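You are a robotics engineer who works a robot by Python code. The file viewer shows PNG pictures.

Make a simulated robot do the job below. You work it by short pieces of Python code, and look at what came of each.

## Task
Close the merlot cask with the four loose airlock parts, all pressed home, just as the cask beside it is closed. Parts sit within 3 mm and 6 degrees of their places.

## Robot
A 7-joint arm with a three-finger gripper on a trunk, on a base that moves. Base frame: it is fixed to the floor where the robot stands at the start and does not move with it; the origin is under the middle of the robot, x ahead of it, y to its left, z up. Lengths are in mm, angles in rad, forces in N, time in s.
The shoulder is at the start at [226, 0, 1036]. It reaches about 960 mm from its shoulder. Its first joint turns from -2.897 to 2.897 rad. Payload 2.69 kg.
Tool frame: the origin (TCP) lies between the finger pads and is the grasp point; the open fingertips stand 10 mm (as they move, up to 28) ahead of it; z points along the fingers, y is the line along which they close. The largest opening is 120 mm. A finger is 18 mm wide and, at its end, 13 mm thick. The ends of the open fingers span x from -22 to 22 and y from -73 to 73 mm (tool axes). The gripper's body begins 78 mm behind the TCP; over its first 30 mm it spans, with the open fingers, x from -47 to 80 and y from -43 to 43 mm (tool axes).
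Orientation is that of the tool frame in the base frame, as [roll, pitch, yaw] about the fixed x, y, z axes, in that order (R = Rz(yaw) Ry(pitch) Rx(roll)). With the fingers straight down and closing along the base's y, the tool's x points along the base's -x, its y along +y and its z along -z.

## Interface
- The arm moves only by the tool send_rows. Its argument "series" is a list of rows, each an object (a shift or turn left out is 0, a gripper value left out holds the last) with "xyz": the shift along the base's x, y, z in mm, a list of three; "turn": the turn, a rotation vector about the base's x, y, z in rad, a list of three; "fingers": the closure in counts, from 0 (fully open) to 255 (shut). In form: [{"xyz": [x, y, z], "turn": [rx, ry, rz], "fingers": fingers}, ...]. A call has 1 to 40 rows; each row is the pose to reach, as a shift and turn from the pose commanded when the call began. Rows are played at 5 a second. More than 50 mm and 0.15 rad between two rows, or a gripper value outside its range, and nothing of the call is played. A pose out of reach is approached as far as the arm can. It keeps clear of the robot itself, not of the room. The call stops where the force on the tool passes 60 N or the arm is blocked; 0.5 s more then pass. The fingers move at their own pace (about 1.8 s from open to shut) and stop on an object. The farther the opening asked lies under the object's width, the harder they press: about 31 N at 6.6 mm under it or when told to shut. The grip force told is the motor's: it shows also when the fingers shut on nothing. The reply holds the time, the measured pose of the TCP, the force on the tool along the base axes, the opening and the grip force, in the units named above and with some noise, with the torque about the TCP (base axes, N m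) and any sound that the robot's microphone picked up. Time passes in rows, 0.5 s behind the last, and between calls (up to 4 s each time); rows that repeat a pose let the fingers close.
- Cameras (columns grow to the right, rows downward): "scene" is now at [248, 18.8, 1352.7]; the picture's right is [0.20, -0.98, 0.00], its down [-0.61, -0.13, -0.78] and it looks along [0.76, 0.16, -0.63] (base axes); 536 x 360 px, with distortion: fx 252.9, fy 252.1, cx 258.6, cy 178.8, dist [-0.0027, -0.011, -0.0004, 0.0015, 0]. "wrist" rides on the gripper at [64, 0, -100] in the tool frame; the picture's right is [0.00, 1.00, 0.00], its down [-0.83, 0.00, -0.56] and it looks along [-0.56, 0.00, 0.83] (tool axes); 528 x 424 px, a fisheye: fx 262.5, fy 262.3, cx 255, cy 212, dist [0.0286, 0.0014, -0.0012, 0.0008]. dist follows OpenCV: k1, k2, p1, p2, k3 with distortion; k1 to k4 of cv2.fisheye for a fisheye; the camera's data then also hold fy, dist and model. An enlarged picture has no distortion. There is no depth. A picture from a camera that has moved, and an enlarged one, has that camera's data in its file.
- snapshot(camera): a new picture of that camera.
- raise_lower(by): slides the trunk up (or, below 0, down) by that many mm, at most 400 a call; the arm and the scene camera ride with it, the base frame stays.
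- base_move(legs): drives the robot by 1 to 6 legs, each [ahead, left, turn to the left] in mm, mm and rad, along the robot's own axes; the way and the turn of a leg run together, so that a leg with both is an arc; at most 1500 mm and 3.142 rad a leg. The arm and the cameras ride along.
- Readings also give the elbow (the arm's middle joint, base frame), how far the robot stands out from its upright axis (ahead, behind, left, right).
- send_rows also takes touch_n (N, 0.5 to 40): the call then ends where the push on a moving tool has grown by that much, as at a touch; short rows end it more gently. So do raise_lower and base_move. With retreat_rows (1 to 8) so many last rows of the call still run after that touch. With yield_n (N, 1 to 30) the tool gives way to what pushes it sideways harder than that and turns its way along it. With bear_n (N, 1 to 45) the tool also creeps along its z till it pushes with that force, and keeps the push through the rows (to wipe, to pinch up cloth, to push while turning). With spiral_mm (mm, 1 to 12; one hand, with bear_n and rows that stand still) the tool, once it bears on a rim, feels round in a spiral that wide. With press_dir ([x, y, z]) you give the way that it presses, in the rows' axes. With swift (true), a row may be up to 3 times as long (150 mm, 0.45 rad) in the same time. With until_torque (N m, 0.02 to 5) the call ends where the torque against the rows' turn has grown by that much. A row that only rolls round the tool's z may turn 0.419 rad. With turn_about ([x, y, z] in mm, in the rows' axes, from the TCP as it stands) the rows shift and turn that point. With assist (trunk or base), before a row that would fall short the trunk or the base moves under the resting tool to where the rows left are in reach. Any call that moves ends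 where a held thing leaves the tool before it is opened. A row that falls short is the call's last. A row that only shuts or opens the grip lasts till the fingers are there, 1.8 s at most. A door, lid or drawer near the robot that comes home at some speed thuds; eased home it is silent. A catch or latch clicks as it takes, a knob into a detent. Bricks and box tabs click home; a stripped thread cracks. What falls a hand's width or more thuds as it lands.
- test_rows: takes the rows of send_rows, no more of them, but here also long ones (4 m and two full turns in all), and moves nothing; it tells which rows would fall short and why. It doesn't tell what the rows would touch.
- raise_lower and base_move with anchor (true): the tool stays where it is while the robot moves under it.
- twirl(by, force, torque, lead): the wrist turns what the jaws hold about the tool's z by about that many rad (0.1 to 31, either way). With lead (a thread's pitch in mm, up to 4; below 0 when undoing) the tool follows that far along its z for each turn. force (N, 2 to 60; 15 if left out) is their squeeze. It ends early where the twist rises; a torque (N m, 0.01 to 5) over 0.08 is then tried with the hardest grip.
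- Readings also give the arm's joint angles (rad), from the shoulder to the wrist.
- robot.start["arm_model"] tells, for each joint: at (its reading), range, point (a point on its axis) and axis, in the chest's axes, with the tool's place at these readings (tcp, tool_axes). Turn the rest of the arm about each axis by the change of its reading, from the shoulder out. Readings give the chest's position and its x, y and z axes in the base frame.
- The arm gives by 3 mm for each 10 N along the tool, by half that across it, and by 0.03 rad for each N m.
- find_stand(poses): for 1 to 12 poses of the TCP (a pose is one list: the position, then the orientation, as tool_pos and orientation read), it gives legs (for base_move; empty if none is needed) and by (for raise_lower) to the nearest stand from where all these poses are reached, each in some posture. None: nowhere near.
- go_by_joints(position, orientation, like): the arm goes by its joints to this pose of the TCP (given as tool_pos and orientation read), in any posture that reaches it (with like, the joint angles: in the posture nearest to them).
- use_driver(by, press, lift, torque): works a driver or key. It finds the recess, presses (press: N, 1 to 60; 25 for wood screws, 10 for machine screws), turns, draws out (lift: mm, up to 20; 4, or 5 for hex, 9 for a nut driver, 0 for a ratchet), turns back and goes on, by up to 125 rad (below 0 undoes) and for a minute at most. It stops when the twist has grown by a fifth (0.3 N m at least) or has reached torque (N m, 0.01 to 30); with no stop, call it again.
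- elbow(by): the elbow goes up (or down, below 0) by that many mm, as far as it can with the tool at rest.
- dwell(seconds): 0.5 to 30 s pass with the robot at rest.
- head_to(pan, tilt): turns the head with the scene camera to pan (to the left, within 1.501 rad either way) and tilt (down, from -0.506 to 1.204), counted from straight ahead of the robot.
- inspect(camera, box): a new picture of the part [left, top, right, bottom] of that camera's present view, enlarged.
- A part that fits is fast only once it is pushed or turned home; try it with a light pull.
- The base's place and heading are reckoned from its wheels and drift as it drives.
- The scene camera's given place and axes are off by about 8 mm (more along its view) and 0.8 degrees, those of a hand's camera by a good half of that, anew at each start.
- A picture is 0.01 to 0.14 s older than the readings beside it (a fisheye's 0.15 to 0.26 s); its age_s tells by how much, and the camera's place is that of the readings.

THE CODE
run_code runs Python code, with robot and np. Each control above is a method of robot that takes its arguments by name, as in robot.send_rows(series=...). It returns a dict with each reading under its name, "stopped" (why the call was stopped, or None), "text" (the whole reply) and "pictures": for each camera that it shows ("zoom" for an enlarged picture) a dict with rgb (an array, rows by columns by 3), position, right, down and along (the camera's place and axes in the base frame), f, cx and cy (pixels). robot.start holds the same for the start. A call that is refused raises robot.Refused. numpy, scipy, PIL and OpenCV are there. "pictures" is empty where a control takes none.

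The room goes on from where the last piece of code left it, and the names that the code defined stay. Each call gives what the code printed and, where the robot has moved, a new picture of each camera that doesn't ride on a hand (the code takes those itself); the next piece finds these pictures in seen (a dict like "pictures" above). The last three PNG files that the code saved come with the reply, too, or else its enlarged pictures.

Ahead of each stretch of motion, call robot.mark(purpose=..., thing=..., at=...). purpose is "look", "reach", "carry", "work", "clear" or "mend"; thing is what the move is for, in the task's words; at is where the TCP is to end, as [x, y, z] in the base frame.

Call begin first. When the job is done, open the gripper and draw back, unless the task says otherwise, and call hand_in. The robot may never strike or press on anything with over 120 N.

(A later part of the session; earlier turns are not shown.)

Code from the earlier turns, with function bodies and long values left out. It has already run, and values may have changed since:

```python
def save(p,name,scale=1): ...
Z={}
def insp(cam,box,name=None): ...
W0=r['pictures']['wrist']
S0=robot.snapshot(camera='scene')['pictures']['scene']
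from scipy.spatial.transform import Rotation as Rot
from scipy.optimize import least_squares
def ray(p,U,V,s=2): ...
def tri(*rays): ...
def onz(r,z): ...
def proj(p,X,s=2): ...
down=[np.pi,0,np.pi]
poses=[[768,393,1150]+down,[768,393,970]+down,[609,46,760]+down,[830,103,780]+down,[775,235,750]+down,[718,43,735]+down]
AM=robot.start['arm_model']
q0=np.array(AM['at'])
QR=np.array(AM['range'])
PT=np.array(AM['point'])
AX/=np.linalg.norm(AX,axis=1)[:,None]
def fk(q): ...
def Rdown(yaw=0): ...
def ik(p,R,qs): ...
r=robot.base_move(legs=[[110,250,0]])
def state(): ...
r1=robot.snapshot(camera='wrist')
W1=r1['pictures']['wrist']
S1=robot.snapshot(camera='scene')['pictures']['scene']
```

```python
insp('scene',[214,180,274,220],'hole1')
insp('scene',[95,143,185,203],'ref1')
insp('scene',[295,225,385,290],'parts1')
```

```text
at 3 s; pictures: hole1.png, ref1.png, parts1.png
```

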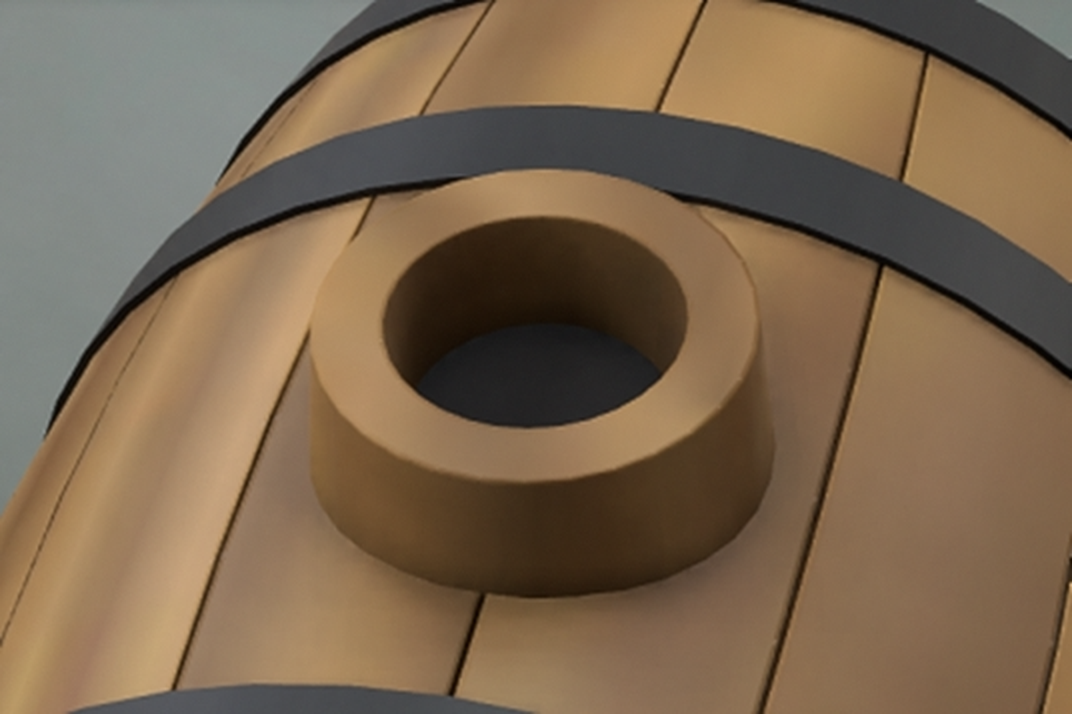

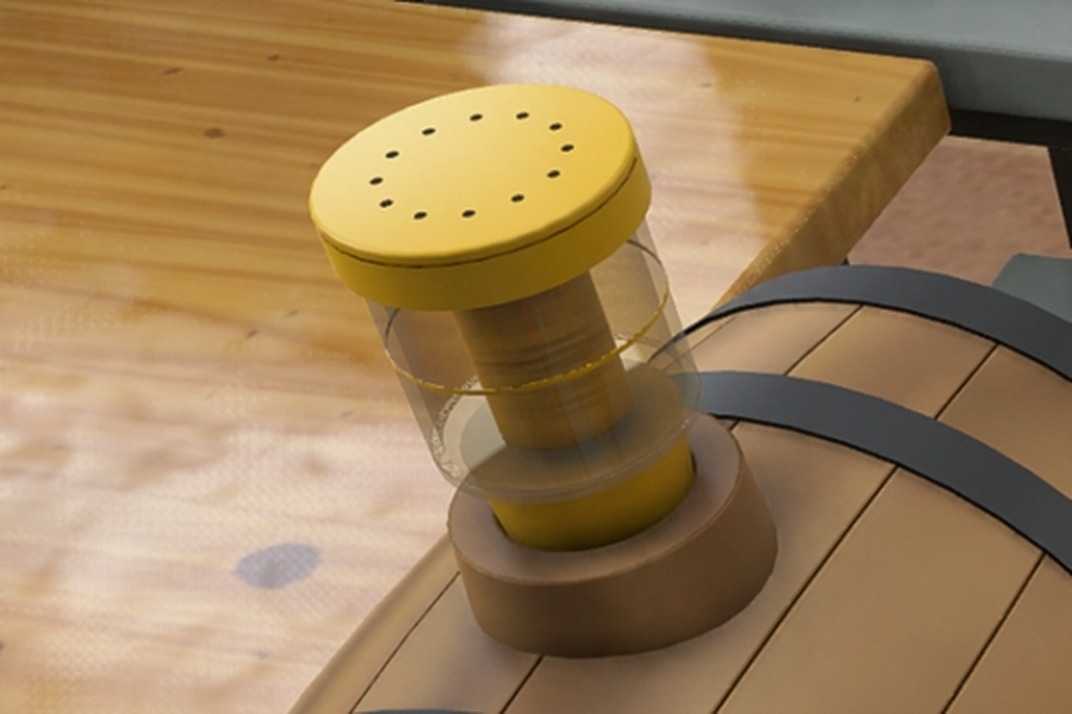

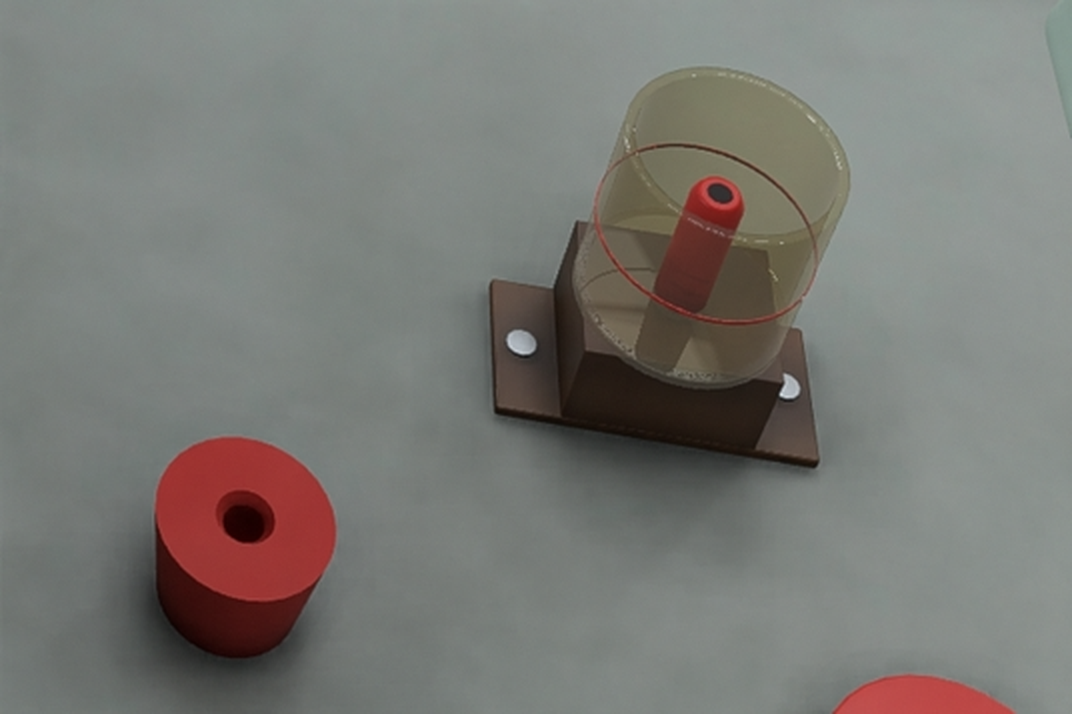

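```python
insp('wrist',[180,65,280,165],'wl1')
insp('wrist',[227,170,297,240],'wb1')
insp('wrist',[295,120,380,220],'wg1')
```

```text
at 3 s; pictures: wl1.png, wb1.png, wg1.png
```

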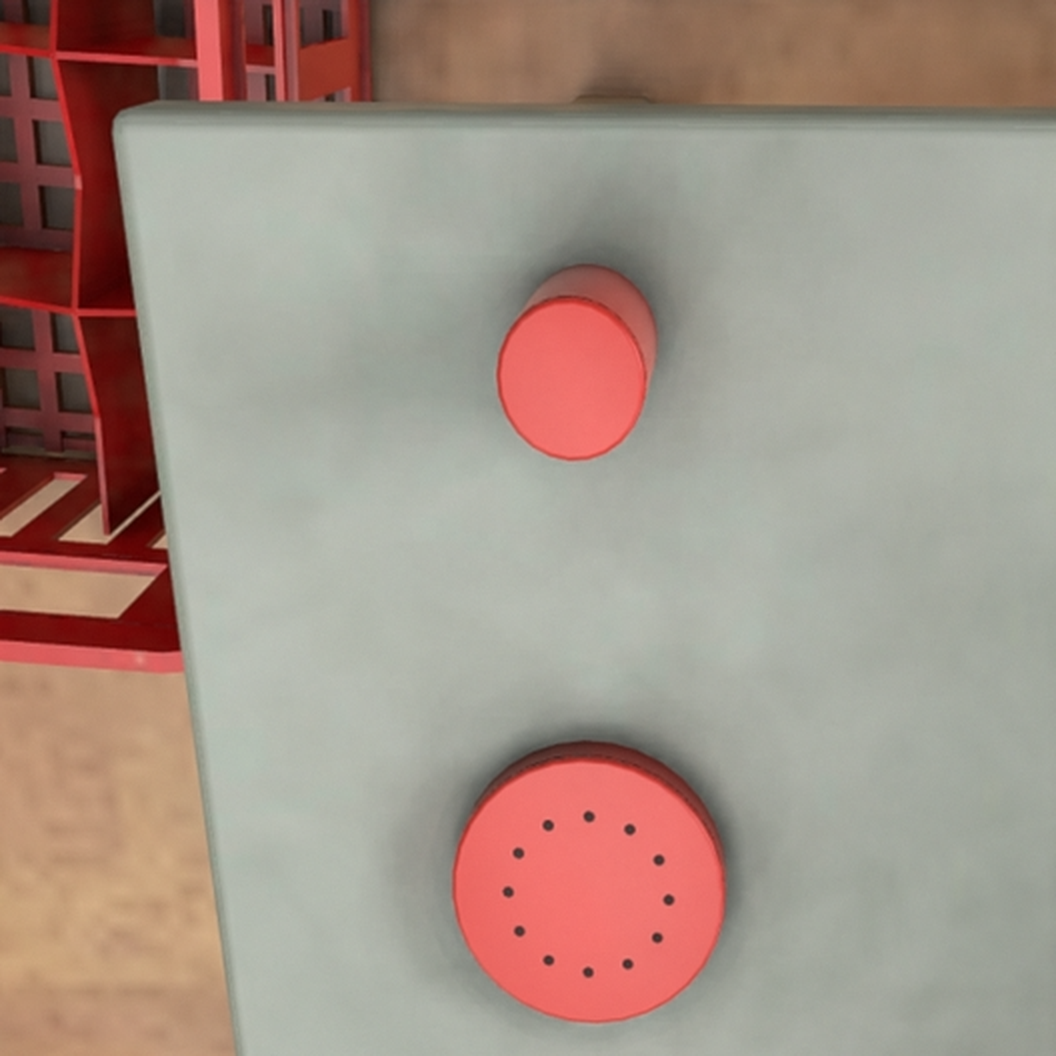

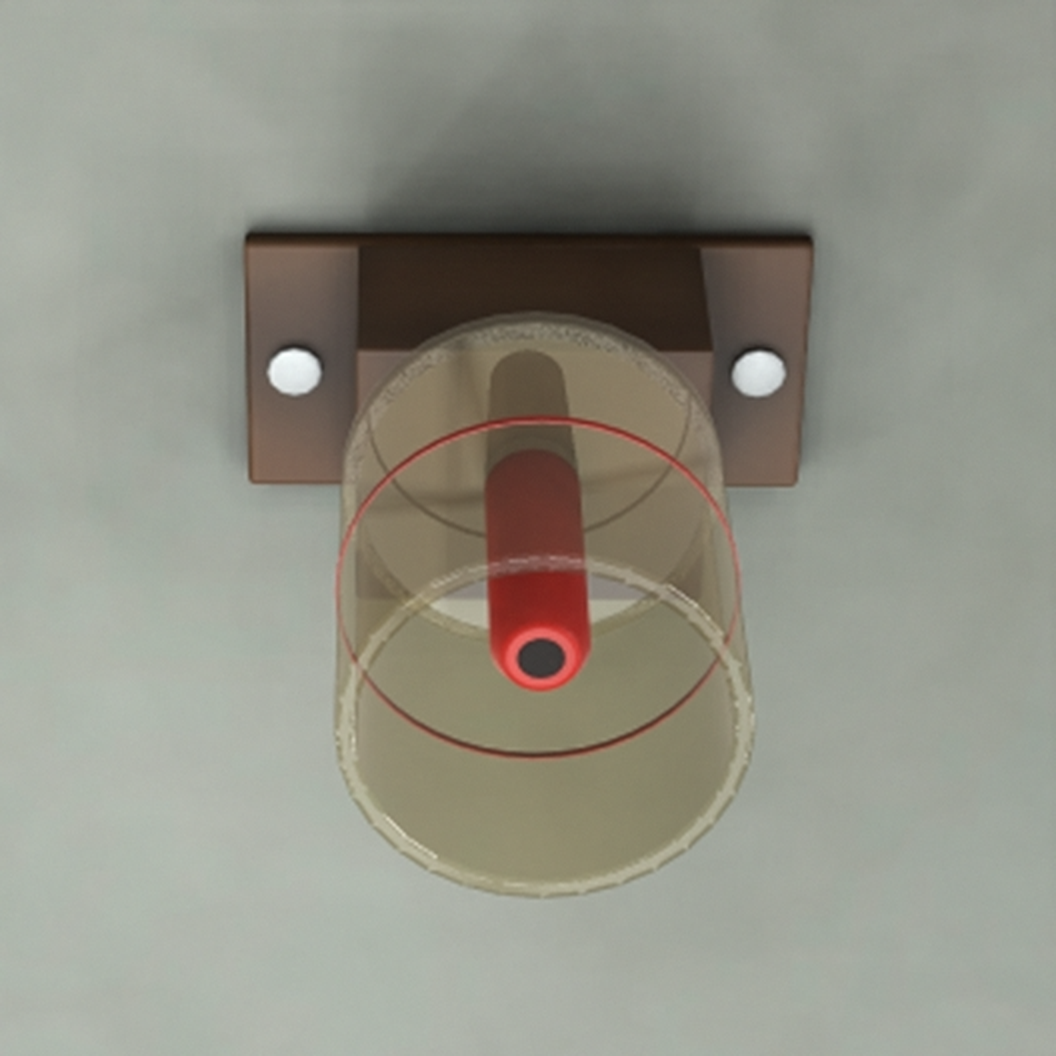

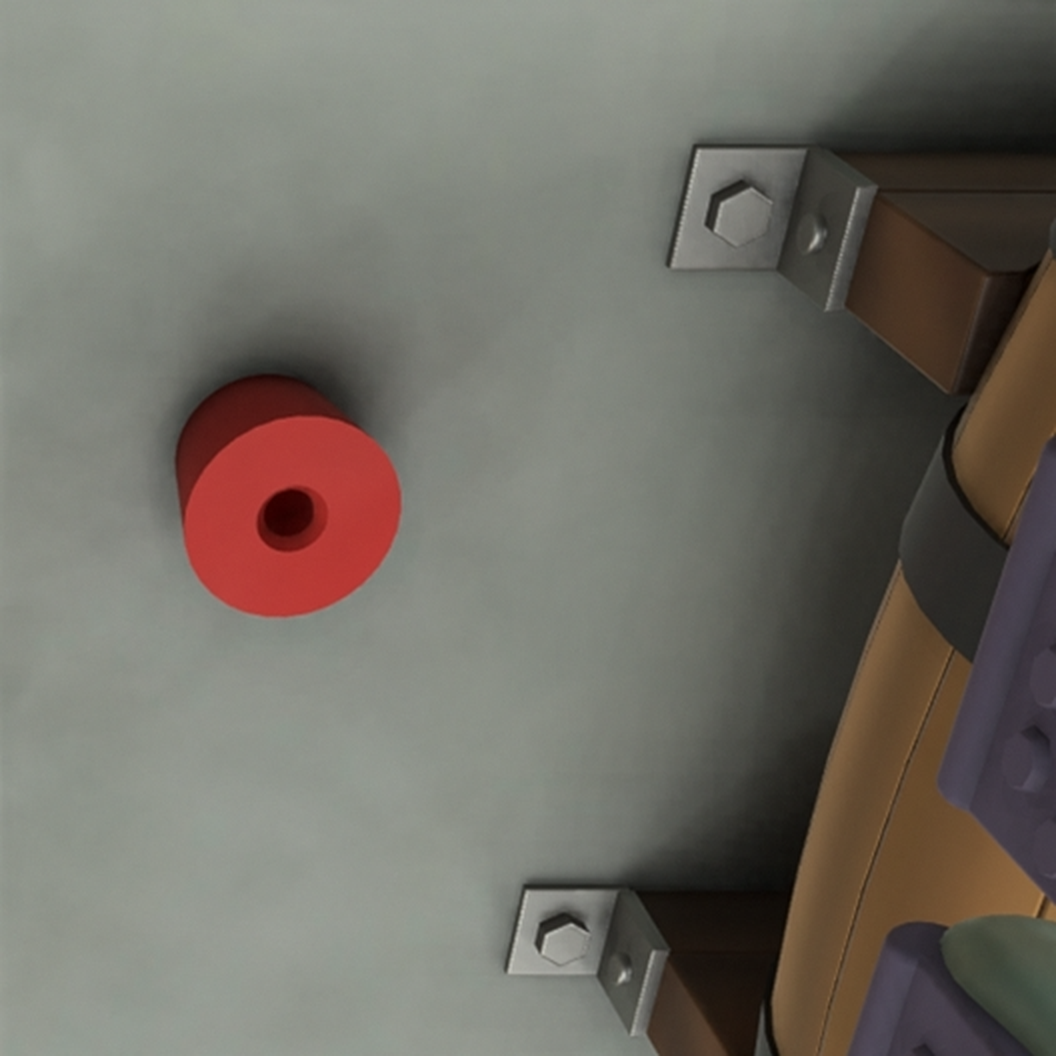

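```python
insp('scene',[335,275,435,358],'loose1')
insp('scene',[255,225,335,305],'bung1')
```

```text
at 3 s; pictures: loose1.png, bung1.png
```

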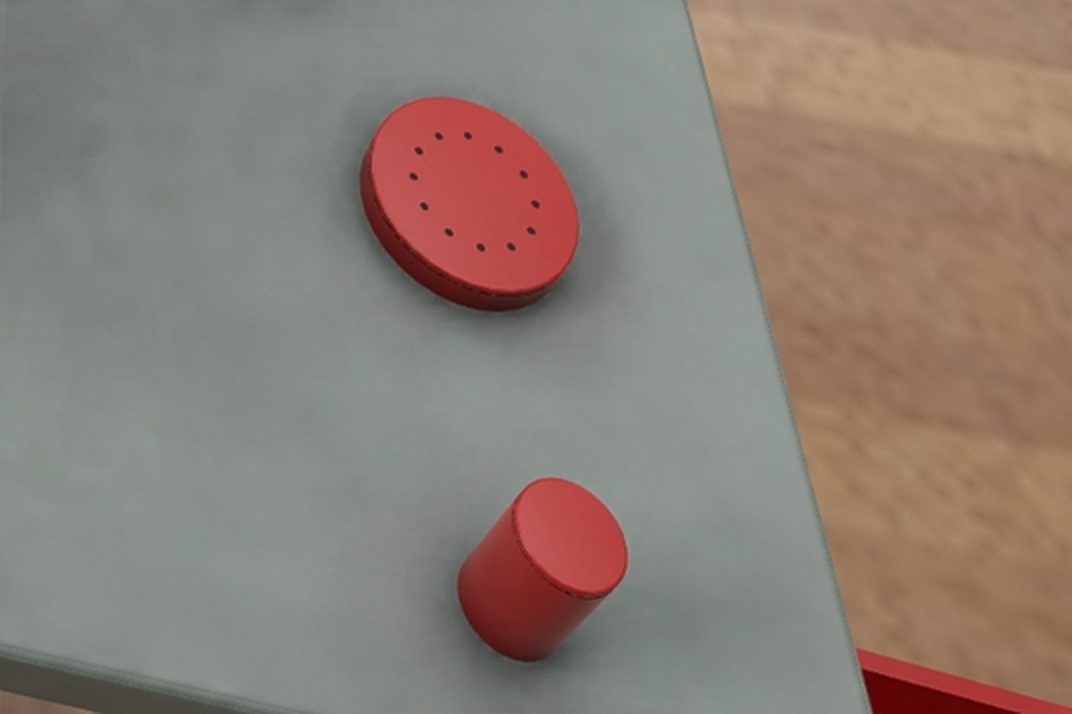

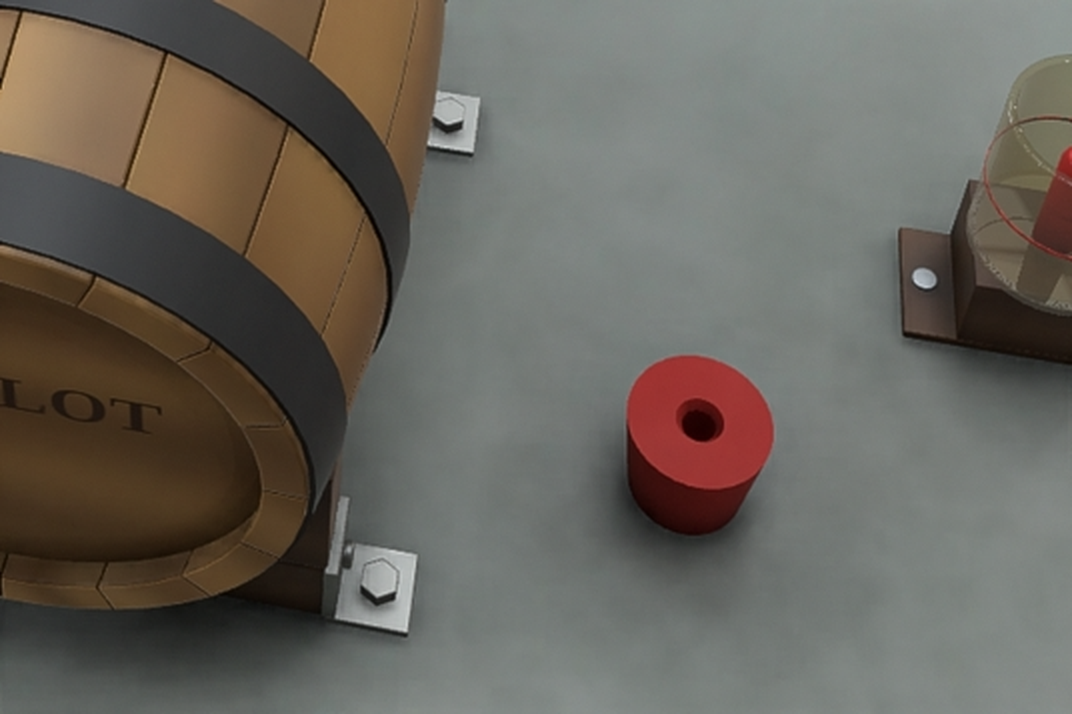

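```python
from scipy import ndimage as ndi
from PIL import ImageDraw
ST={}   # station -> dict(cam,pos,R)
PIC={}  # name -> station
def Rof(p):
    R=np.stack([p['right'],p['down'],p['along']],1).astype(float); u,s,vt=np.linalg.svd(R); return u@vt
def reg(name,st,cam,old=False):
    p=Z[name]; PIC[name]=st
    if st not in ST: ST[st]=dict(cam=cam,pos=np.array(p['position'],float),R=Rof(p),old=old)
for n in ['body0','loose0','ref0','hole0','corner0','bung0']: reg(n,'S0','scene',True)
for n in ['wl0','wb0','wh0']: reg(n,'W0','wrist',True)
for n in ['hole1','ref1','parts1','loose1','bung1']: reg(n,'S1','scene')
for n in ['wl1','wb1','wg1']: reg(n,'W1','wrist')
PAR=dict(scene=np.zeros(6),wrist=np.zeros(6),drift=np.zeros(3))
def campose(st,P=None):
    P=P or PAR; s=ST[st]; m=P[s['cam']]
    pos=s['pos']+s['R']@m[:3]; R=s['R']@Rot.from_rotvec(m[3:]/1000).as_matrix()
    e=P.get('st_'+st)
    if e is not None: pos=pos+e[:3]; R=Rot.from_rotvec(e[3:]/1000).as_matrix()@R
    if s['old']:
        d=P['drift'];Rz=Rot.from_rotvec([0,0,d[2]/1000]).as_matrix(); pos=Rz@pos+np.r_[d[:2],0];R=Rz@R
    return pos,R
def cp(name,P=None):
    p=dict(Z[name]); pos,R=campose(PIC[name],P); p.update(position=pos,right=R[:,0],down=R[:,1],along=R[:,2]); return p
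OBS=[]  # (point,pic,U,V,sigma px)
def ob(pt,lst,sig=1.5):
    for pic,U,V in lst: OBS.append((pt,pic,U,V,sig))
ob('tube',[('body0',555,280),('wb0',598,621),('wb1',541,658),('parts1',720,192)])
ob('screwR',[('body0',693,533),('wb0',278,361),('wb1',295,371)])
ob('screwL',[('body0',403,492),('wb1',758,373),('parts1',521,343),('bung0',1053,179)])
ob('bolt1',[('bung1',379,576),('wg1',741,217)])
ob('bolt2',[('bung1',449,108),('wg1',564,943)])
def dots(name,c,rad):
    g=Z[name]['rgb'].astype(float)[:,:,0]
    bg=ndi.median_filter(g,15); d=np.clip(bg-g,0,None)
    yy,xx=np.mgrid[:g.shape[0],:g.shape[1]]
    m=(d>35)&(np.hypot(xx-c[0]/2,yy-c[1]/2)<rad/2)
    lab,n=ndi.label(m); out=[]
    for i in range(1,n+1):
        mm=ndi.binary_dilation(lab==i,iterations=1); w=d*mm
        out.append(((w*xx).sum()/w.sum(),(w*yy).sum()/w.sum()))
    return (np.array(out)+0.5)*2-0.5
LD={}
for n,c,rad in [('loose0',(750,284),65),('wl0',(376,826),82),('wl1',(588,894),95),('loose1',(474,191),74)]:
    d=dots(n,c,rad); X=np.array([onz(ray(Z[n],*u),722) for u in d]); C=X.mean(0); a=np.degrees(np.arctan2(X[:,1]-C[1],X[:,0]-C[0]))
    o=np.argsort((a+15)%360); LD[n]=d[o]; print(n,len(d),C,a[o],np.linalg.norm(X-C,axis=1).mean())
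```

```text
loose0 12 [722.18  44.37 722.  ] [  -2.14   27.73   57.78   87.86  118.04  148.16  177.98 -152.3  -122.33
  -92.05  -61.86  -31.98] 17.3729764834833
wl0 12 [715.07  41.13 722.  ] [  -2.35   27.58   57.63   87.7   117.71  147.7   177.66 -152.43 -122.44
  -92.33  -62.29  -32.31] 17.54477999873327
wl1 12 [713.14  34.62 722.  ] [  -2.5    27.52   57.58   87.52  117.56  147.48  177.53 -152.56 -122.5
  -92.5   -62.45  -32.54] 17.527167148975817
loose1 12 [723.23  40.76 722.  ] [  -2.4    27.65   57.6    87.96  117.93  147.84  177.62 -152.43 -122.32
  -92.12  -62.07  -32.17] 17.343711116237746
at 3 s; pictures: none, as the robot has not moved
```

```python
for n,d in LD.items():
    for i in range(0,12,2): OBS.append((f'ld{i}',n,d[i,0],d[i,1],1.0))
PTS={}
CIR={}  # name -> [x,y,z,r]
EDG={}  # (cir,pic) -> array UV
def rays(p,UV,s=2):
    u=(UV+0.5)/s-0.5
    d=((u[:,:1]-p['cx'])/p['f'])*p['right']+((u[:,1:]-p['cy'])/p['f'])*p['down']+p['along']
    return p['position'],d
def circ(c,a): return np.stack([c[0]+c[3]*np.cos(a),c[1]+c[3]*np.sin(a),np.full(len(a),c[2])],1)
def edges(pic,c,rng=(0,360),w=8,mode='edge',n=72,p=None,thr=4):
    p=p or cp(pic); img=ndi.gaussian_filter(Z[pic]['rgb'].astype(float),(0.7,0.7,0))
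    # angle 0 = towards camera
    a0=np.arctan2(p['position'][1]-c[1],p['position'][0]-c[0])
    a=a0+np.radians(np.linspace(rng[0],rng[1],n,endpoint=False))
    uv=proj(p,circ(c,a),1); t=proj(p,circ(c,a+0.01),1)-uv; t/=np.linalg.norm(t,axis=1)[:,None]; nn=np.c_[t[:,1],-t[:,0]]
    s=np.arange(-w/2-1,w/2+1.01,0.25); out=[]
    for q,m in zip(uv,nn):
        pts=q+s[:,None]*m
        if pts.min()<1 or pts[:,0].max()>img.shape[1]-2 or pts[:,1].max()>img.shape[0]-2: continue
        pr=np.stack([ndi.map_coordinates(img[:,:,k],[pts[:,1],pts[:,0]],order=1) for k in range(3)],1)
        if mode=='edge': g=ndi.gaussian_filter1d(np.linalg.norm(np.gradient(pr,axis=0),axis=1)*4,2)
        elif mode=='red': g=ndi.gaussian_filter1d(pr[:,0]-pr[:,1],2); g=g-np.median(g)
        i=np.argmax(g)
        if i<3 or i>len(s)-4 or g[i]<thr: continue
        den=g[i-1]-2*g[i]+g[i+1]; o=0.5*(g[i-1]-g[i+1])/den if den<0 else 0
        out.append(q+(s[i]+o*0.25)*m)
    return (np.array(out).reshape(-1,2)+0.5)*2-0.5
def cres(p,UV,c):
    o,d=rays(p,UV); X=o+d*((c[2]-o[2])/d[:,2:]); a=np.arctan2(X[:,1]-c[1],X[:,0]-c[0])
    q=proj(p,circ(c,a)); t=proj(p,circ(c,a+0.01))-q; t/=np.linalg.norm(t,axis=1)[:,None]
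    return (UV-q)[:,0]*t[:,1]-(UV-q)[:,1]*t[:,0]
EXTRA=[]
def solve(verbose=True):
    for pt in set(o[0] for o in OBS):
        if pt not in PTS: PTS[pt]=tri(*[ray(cp(o[1]),o[2],o[3]) for o in OBS if o[0]==pt])[0]
    for st in ST: PAR.setdefault('st_'+st,np.zeros(6))
    keys=[('P',k) for k in PAR]+[('X',k) for k in PTS]+[('C',k) for k in CIR if any(e[0]==k for e in EDG)]
    D=dict(P=PAR,X=PTS,C=CIR); x0=np.concatenate([D[a][k] for a,k in keys]); idx={};i=0
    for a,k in keys: n=len(D[a][k]); idx[a,k]=slice(i,i+n); i+=n
    def un(x):
        o=dict(P={},X={},C={})
        for a,k in keys: o[a][k]=x[idx[a,k]]
        return o['P'],o['X'],o['C']
    def f(x,rep=False):
        P,X,C=un(x); cams={n:cp(n,P) for n in set([o[1] for o in OBS]+[e[1] for e in EDG])}; r=[]
        for pt,pic,U,V,sg in OBS:
            e=(proj(cams[pic],X[pt])[0]-[U,V]); r.append(e/sg)
            if rep and np.abs(e).max()>2.5: print('  pt',pt,pic,e)
        for (c,pic),UV in EDG.items():
            e=cres(cams[pic],UV,C[c]); 
            if rep: print('  cir',c,pic,len(e),'med',np.median(np.abs(e)).round(2),end=';')
            e=np.sign(e)*np.sqrt(2*(np.sqrt(1+(e/0.8)**2)-1))*0.8
            r.append(e/1.0*np.sqrt(min(1,10/len(e))))
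        r.append(P['scene']/[5,5,8,9,9,9]); r.append(P['wrist']/[3,3,4,5,5,5]); r.append(P['drift']/[8,8,8])
        for st in ST: r.append(P['st_'+st]/[.4,.4,.4,1,1,1])
        for g in EXTRA: r.append(np.atleast_1d(g(P,X,C)))
        return np.concatenate(r)
    s=least_squares(f,x0,method='lm',max_nfev=4000); P,X,C=un(s.x); PAR.update(P);PTS.update(X);CIR.update(C)
    sd=np.sqrt(np.diag(np.linalg.pinv(s.jac.T@s.jac)))
    if verbose:
        f(s.x,True);print('\ncost',s.cost)
        for a,k in keys:
            if not k.startswith(('ld','st_')) or k=='ld0': print(k,D[a][k],'+-',sd[idx[a,k]].round(1))
ob('bungc',[('bung0',552,355),('wg1',292,518),('parts1',245,516),('bung1',700,420)],2.5)
ob('holec',[('hole0',528,337),('wh0',581,528),('hole1',536,319)],4)
ob('bellc',[('loose0',694,525),('wl0',555,486),('wl1',572,379),('loose1',571,535)],2.5)
solve()
```

```text
cost 3.5685651109907117
scene [ 2.61 -1.64 -7.57 -5.08  3.22  2.37] +- [4.  3.2 4.7 4.5 4.4 4.2]
wrist [ 1.01 -0.41  1.92 -2.84  1.35  0.32] +- [2.8 2.7 3.7 4.2 3.8 4. ]
drift [ 1.03  0.09 -0.8 ] +- [2.4 4.7 2.1]
ld0 [728.2   36.62 732.8 ] +- [ 5.6  3.7 10.2]
bolt2 [853.5  287.07 727.19] +- [ 7.7  4.6 10.7]
tube [818.87  94.72 798.51] +- [6.9 3.4 9.2]
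screwL [819.36 127.85 724.76] +- [ 7.   3.5 10.5]
holec [765.2  386.63 957.39] +- [6.2 5.6 6.7]
screwR [819.29  61.44 725.36] +- [ 7.1  3.7 10.5]
bolt1 [684.26 286.67 726.1 ] +- [ 5.1  4.3 10.4]
bellc [604.96  40.87 768.91] +- [4.1 3.5 9.5]
bungc [736.11 200.55 753.15] +- [5.7 3.5 9.9]
at 3 s; pictures: none, as the robot has not moved
```

```python
LAST=dict(r=r1,f=0)
def pose(r=None):
    r=r or LAST['r']; return np.array(r['tool_pos'],float),Rot.from_euler('xyz',r['orientation']).as_matrix()
def path_rows(wps,f=None,step=38,turn=None,fdelay=0.0,start=None,nmin=2):
    p0=pose()[0] if start is None else np.array(start,float)
    P=np.vstack([p0]+[np.array(w,float) for w in wps])
    seg=np.linalg.norm(np.diff(P,axis=0),axis=1); S=np.r_[0,np.cumsum(seg)]
    ss=np.linspace(0,S[-1],400); D=np.stack([np.interp(ss,S,P[:,k]) for k in range(3)],1)
    if len(wps)>1:  # round the corners
        sg=min(15,0.25*seg.min())/S[-1]*400; pad=int(4*sg)+1
        E=np.vstack([2*D[0]-D[pad:0:-1],D,2*D[-1]-D[-2:-pad-2:-1]]); D=ndi.gaussian_filter1d(E,sg,axis=0)[pad:-pad]
    n=max(nmin,int(np.ceil(S[-1]*1.3/step))); t=np.arange(1,n+1)/n
    u=0.4*t+0.6*(3*t**2-2*t**3); rows=[]
    for ti,ui in zip(t,u):
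        q=np.array([np.interp(ui*S[-1],ss,D[:,k]) for k in range(3)])
        row=dict(xyz=[round(float(v),2) for v in q-p0])
        if turn is not None: row['turn']=[float(v) for v in np.array(turn)*ui]
        if f is not None:
            w=np.clip((ti-fdelay)/(1-fdelay)*1.3,0,1); row['fingers']=int(round(LAST['f']+(f-LAST['f'])*w))
        rows.append(row)
    return rows
def show(r):
    print('t',r['time'],'pos',r['tool_pos'],'ori',r['orientation'],'F',r['contact_force'],'T',r['ft_torque'],'w',r['grip_width'],r['gripper_force'],'stop',r['stopped'])
    extra=[l for l in r['text'].split('\n') if not l.startswith(('time','tool_pos','orientation','contact_force','ft_torque','grip_width','gripper_force','robot x','stands out','chest axes','head pan','trunk travel'))]
    print('   ',' | '.join(extra))
def send(rows,**k):
    r=robot.send_rows(series=rows,**k); LAST['r']=r
    fs=[x['fingers'] for x in rows if 'fingers' in x]
    if fs: LAST['f']=fs[-1]
    show(r); return r
def wsnap(name):
    r=robot.snapshot(camera='wrist'); p=r['pictures']['wrist']; Z[name]=p; LAST['r']=r; save(p,name+'.png',2); return p
rows=path_rows([[700,180,950]],f=110)
print(robot.test_rows(series=rows)['text'])
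robot.mark(purpose='reach',thing='bung (airlock part)',at=[737,202,765])
send(rows)
W2=wsnap('W2')
```

```text
Traceback (most recent call last):
  File "code15", line 34, in <module>
    rows=path_rows([[700,180,950]],f=110)
  File "code15", line 6, in path_rows
    p0=pose()[0] if start is None else np.array(start,float)
       ~~~~^^
  File "code15", line 4, in pose
    r=r or LAST['r']; return np.array(r['tool_pos'],float),Rot.from_euler('xyz',r['orientation']).as_matrix()
                                      ~^^^^^^^^^^^^
KeyError: 'tool_pos'
at 3 s; pictures: none, as the robot has not moved
```

```python
LAST['r']=r; print(r['tool_pos'])
def wsnap(name):
    p=robot.snapshot(camera='wrist')['pictures']['wrist']; Z[name]=p; save(p,name+'.png',2); return p
rows=path_rows([[700,180,950]],f=110)
print(robot.test_rows(series=rows)['text'])
robot.mark(purpose='reach',thing='bung (airlock part)',at=[737,202,765])
send(rows)
W2=wsnap('W2')
```

```text
[602.7, 76.8, 1112.9]
every row is in reach
t 4.8 pos [697.6, 179.1, 950.6] ori [3.138, 0.0, -3.14] F [-0.5, 0.4, 0.9] T [0.03, 0.03, -0.02] w 68.0 0.1 stop None
    joint angles: [1.377, 1.876, -1.281, 2.18, -1.155, 1.618, -2.278] | elbow: [439.8, -75.9, 1153.6] | joints allow a turn about the tool's z of: [0.524, -0.873] | chest position: [239.5, 252.1, 1035.8]
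at 5 s; pictures: scene, W2.png
```

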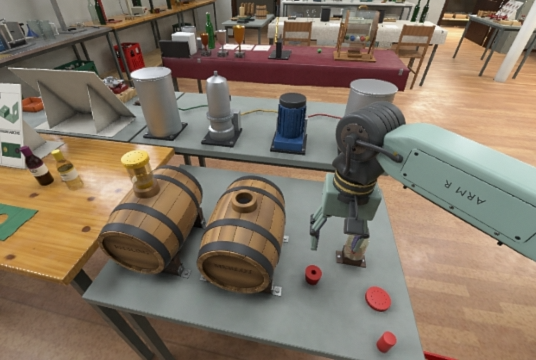

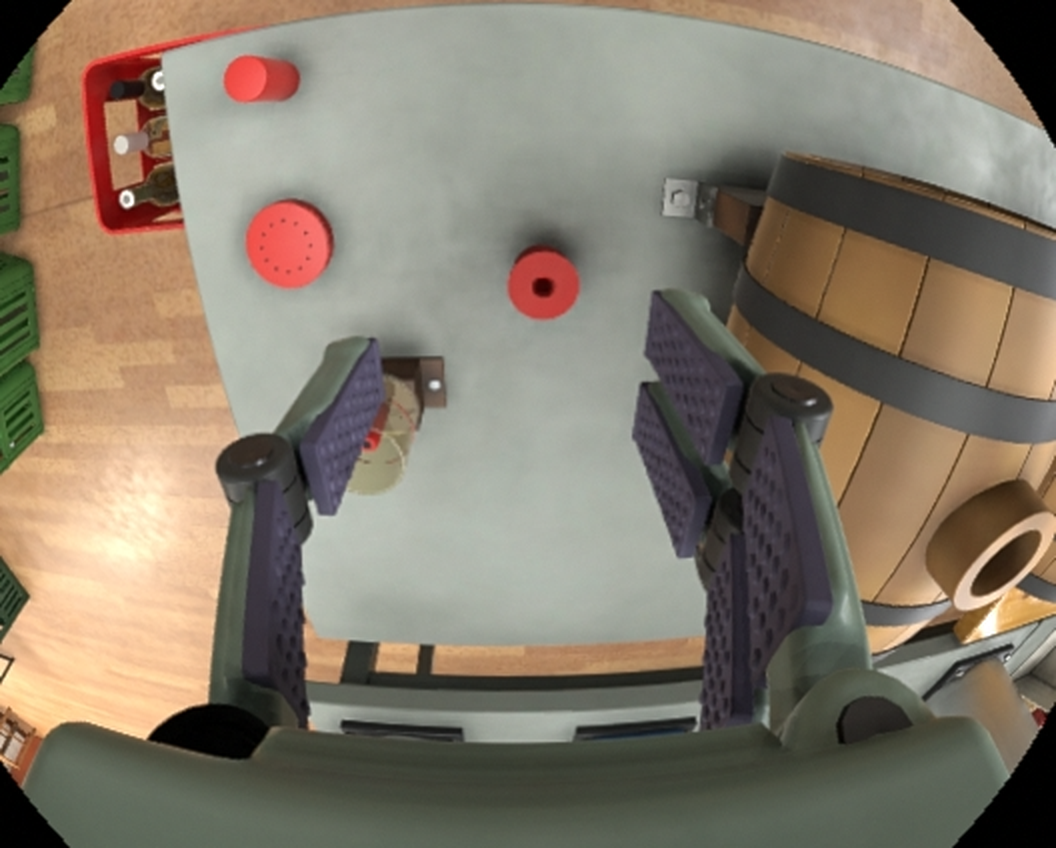

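```python
def zoomat(cam,full,X,rad,name,st,minpx=44):
    X=np.array(X,float); offs=np.array([[a,b,c] for a in(-1,1) for b in(-1,1) for c in (-.5,.5)])*rad
    uv=proj(full,X+offs,1); c=(uv.min(0)+uv.max(0))/2; h=max((uv.max(0)-uv.min(0)).max()/2,minpx)
    H,Wd=full['rgb'].shape[:2]
    box=[int(max(0,c[0]-h)),int(max(0,c[1]-h)),int(min(Wd,c[0]+h)),int(min(H,c[1]+h))]
    insp(cam,box,name); reg(name,st,cam); return box
W2b=wsnap('W2'); print(W2['position'],W2b['position'])
zoomat('wrist',W2b,PTS['bungc'],30,'w2bung','W2')
zoomat('wrist',W2b,[712,37,733],35,'w2lid','W2')
zoomat('wrist',W2b,PTS['holec'],30,'w2hole','W2')
```

```text
[ 632.8  178.2 1050.2] [ 632.8  178.2 1050.2]
at 5 s; pictures: w2bung.png, w2lid.png, w2hole.png
```

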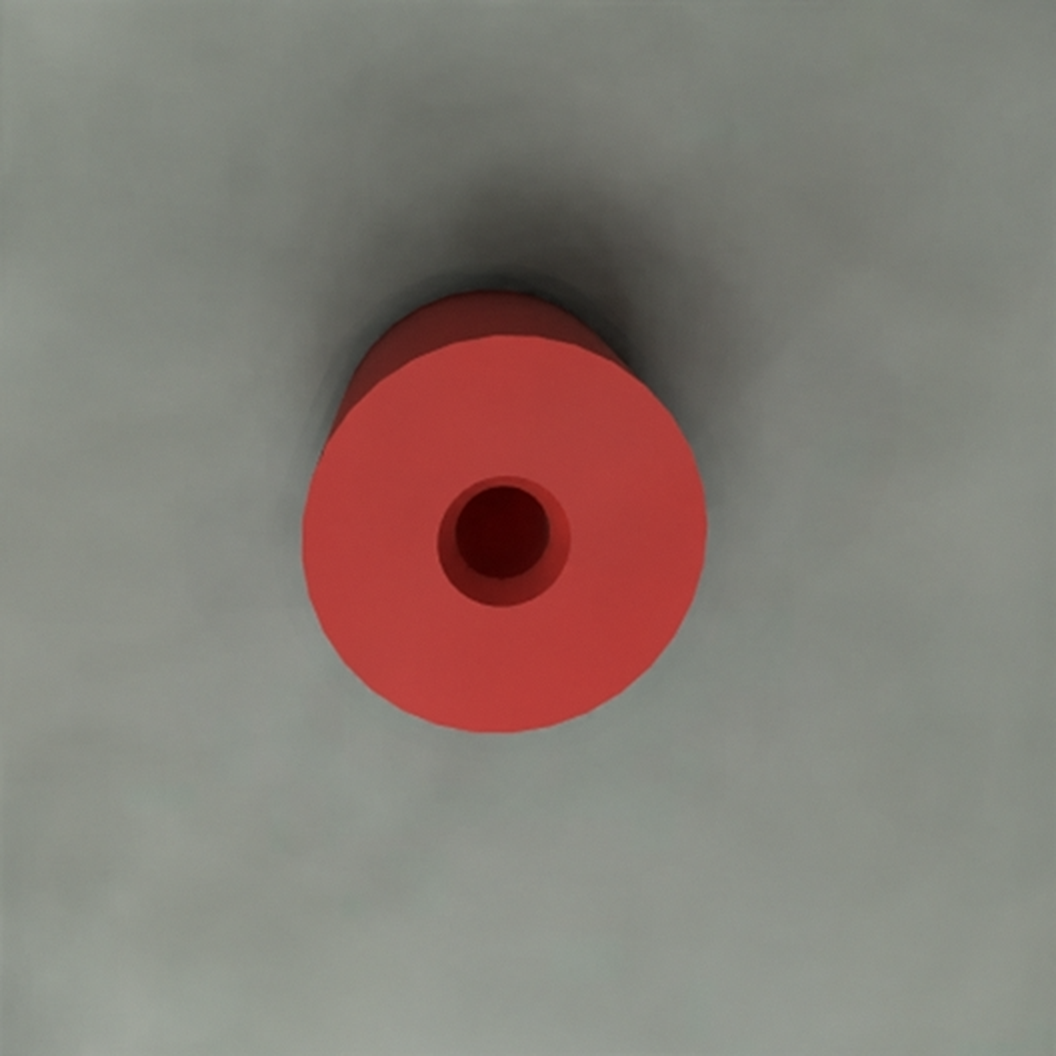

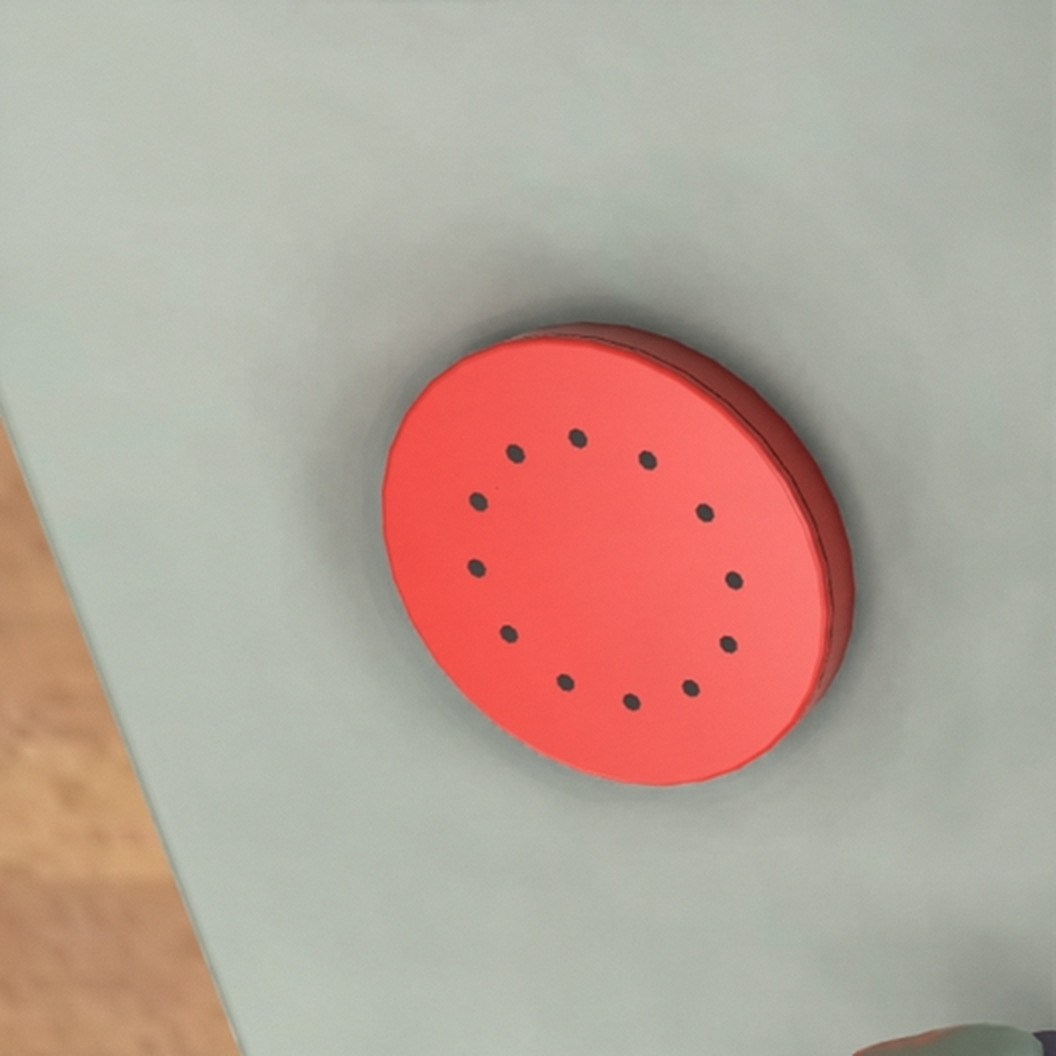

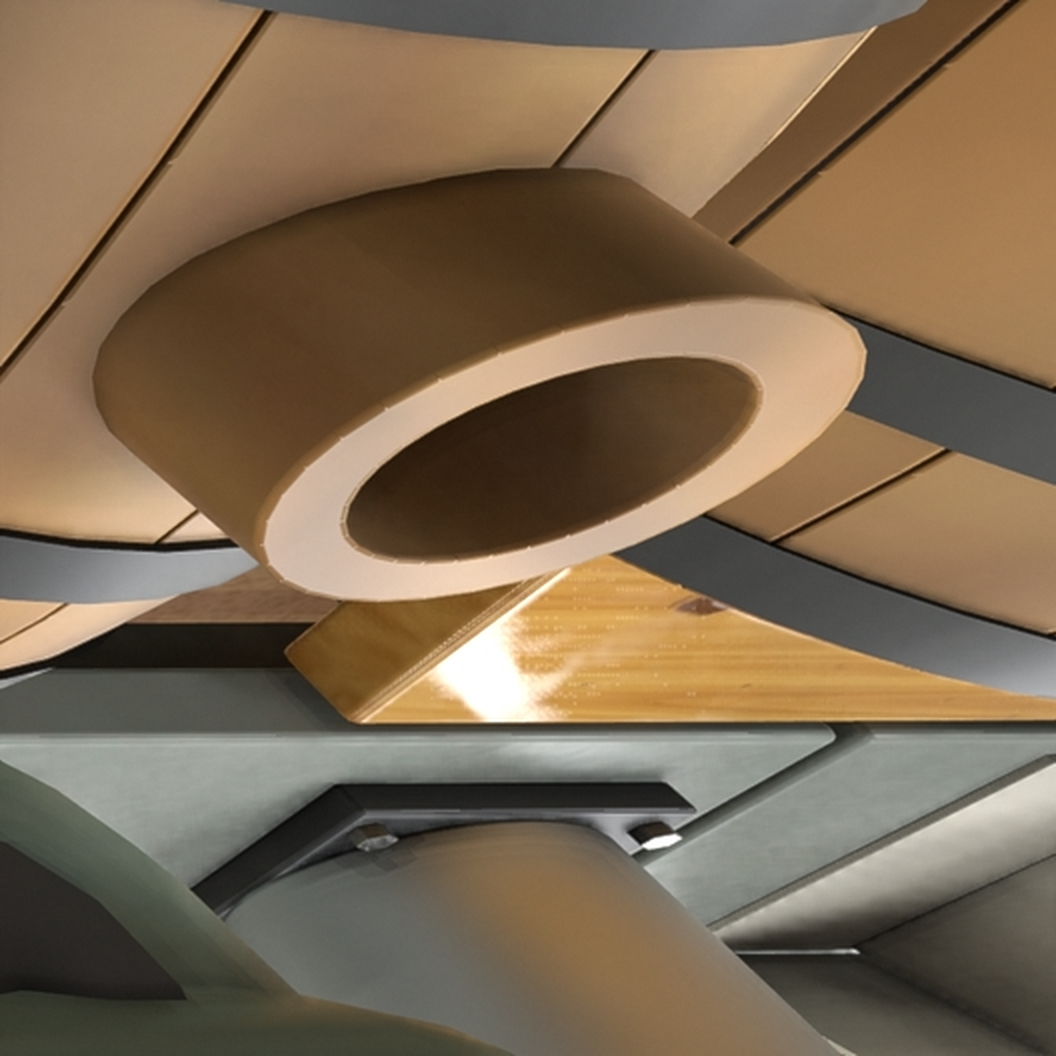

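```python
zoomat('wrist',W2b,PTS['bellc']-[0,0,20],30,'w2bell','W2')
zoomat('wrist',W2b,PTS['bolt1'],30,'w2bolt','W2')
zoomat('wrist',W2b,PTS['screwL']+[0,-20,30],45,'w2body','W2')
```

```text
at 5 s; pictures: w2bell.png, w2bolt.png, w2body.png
```

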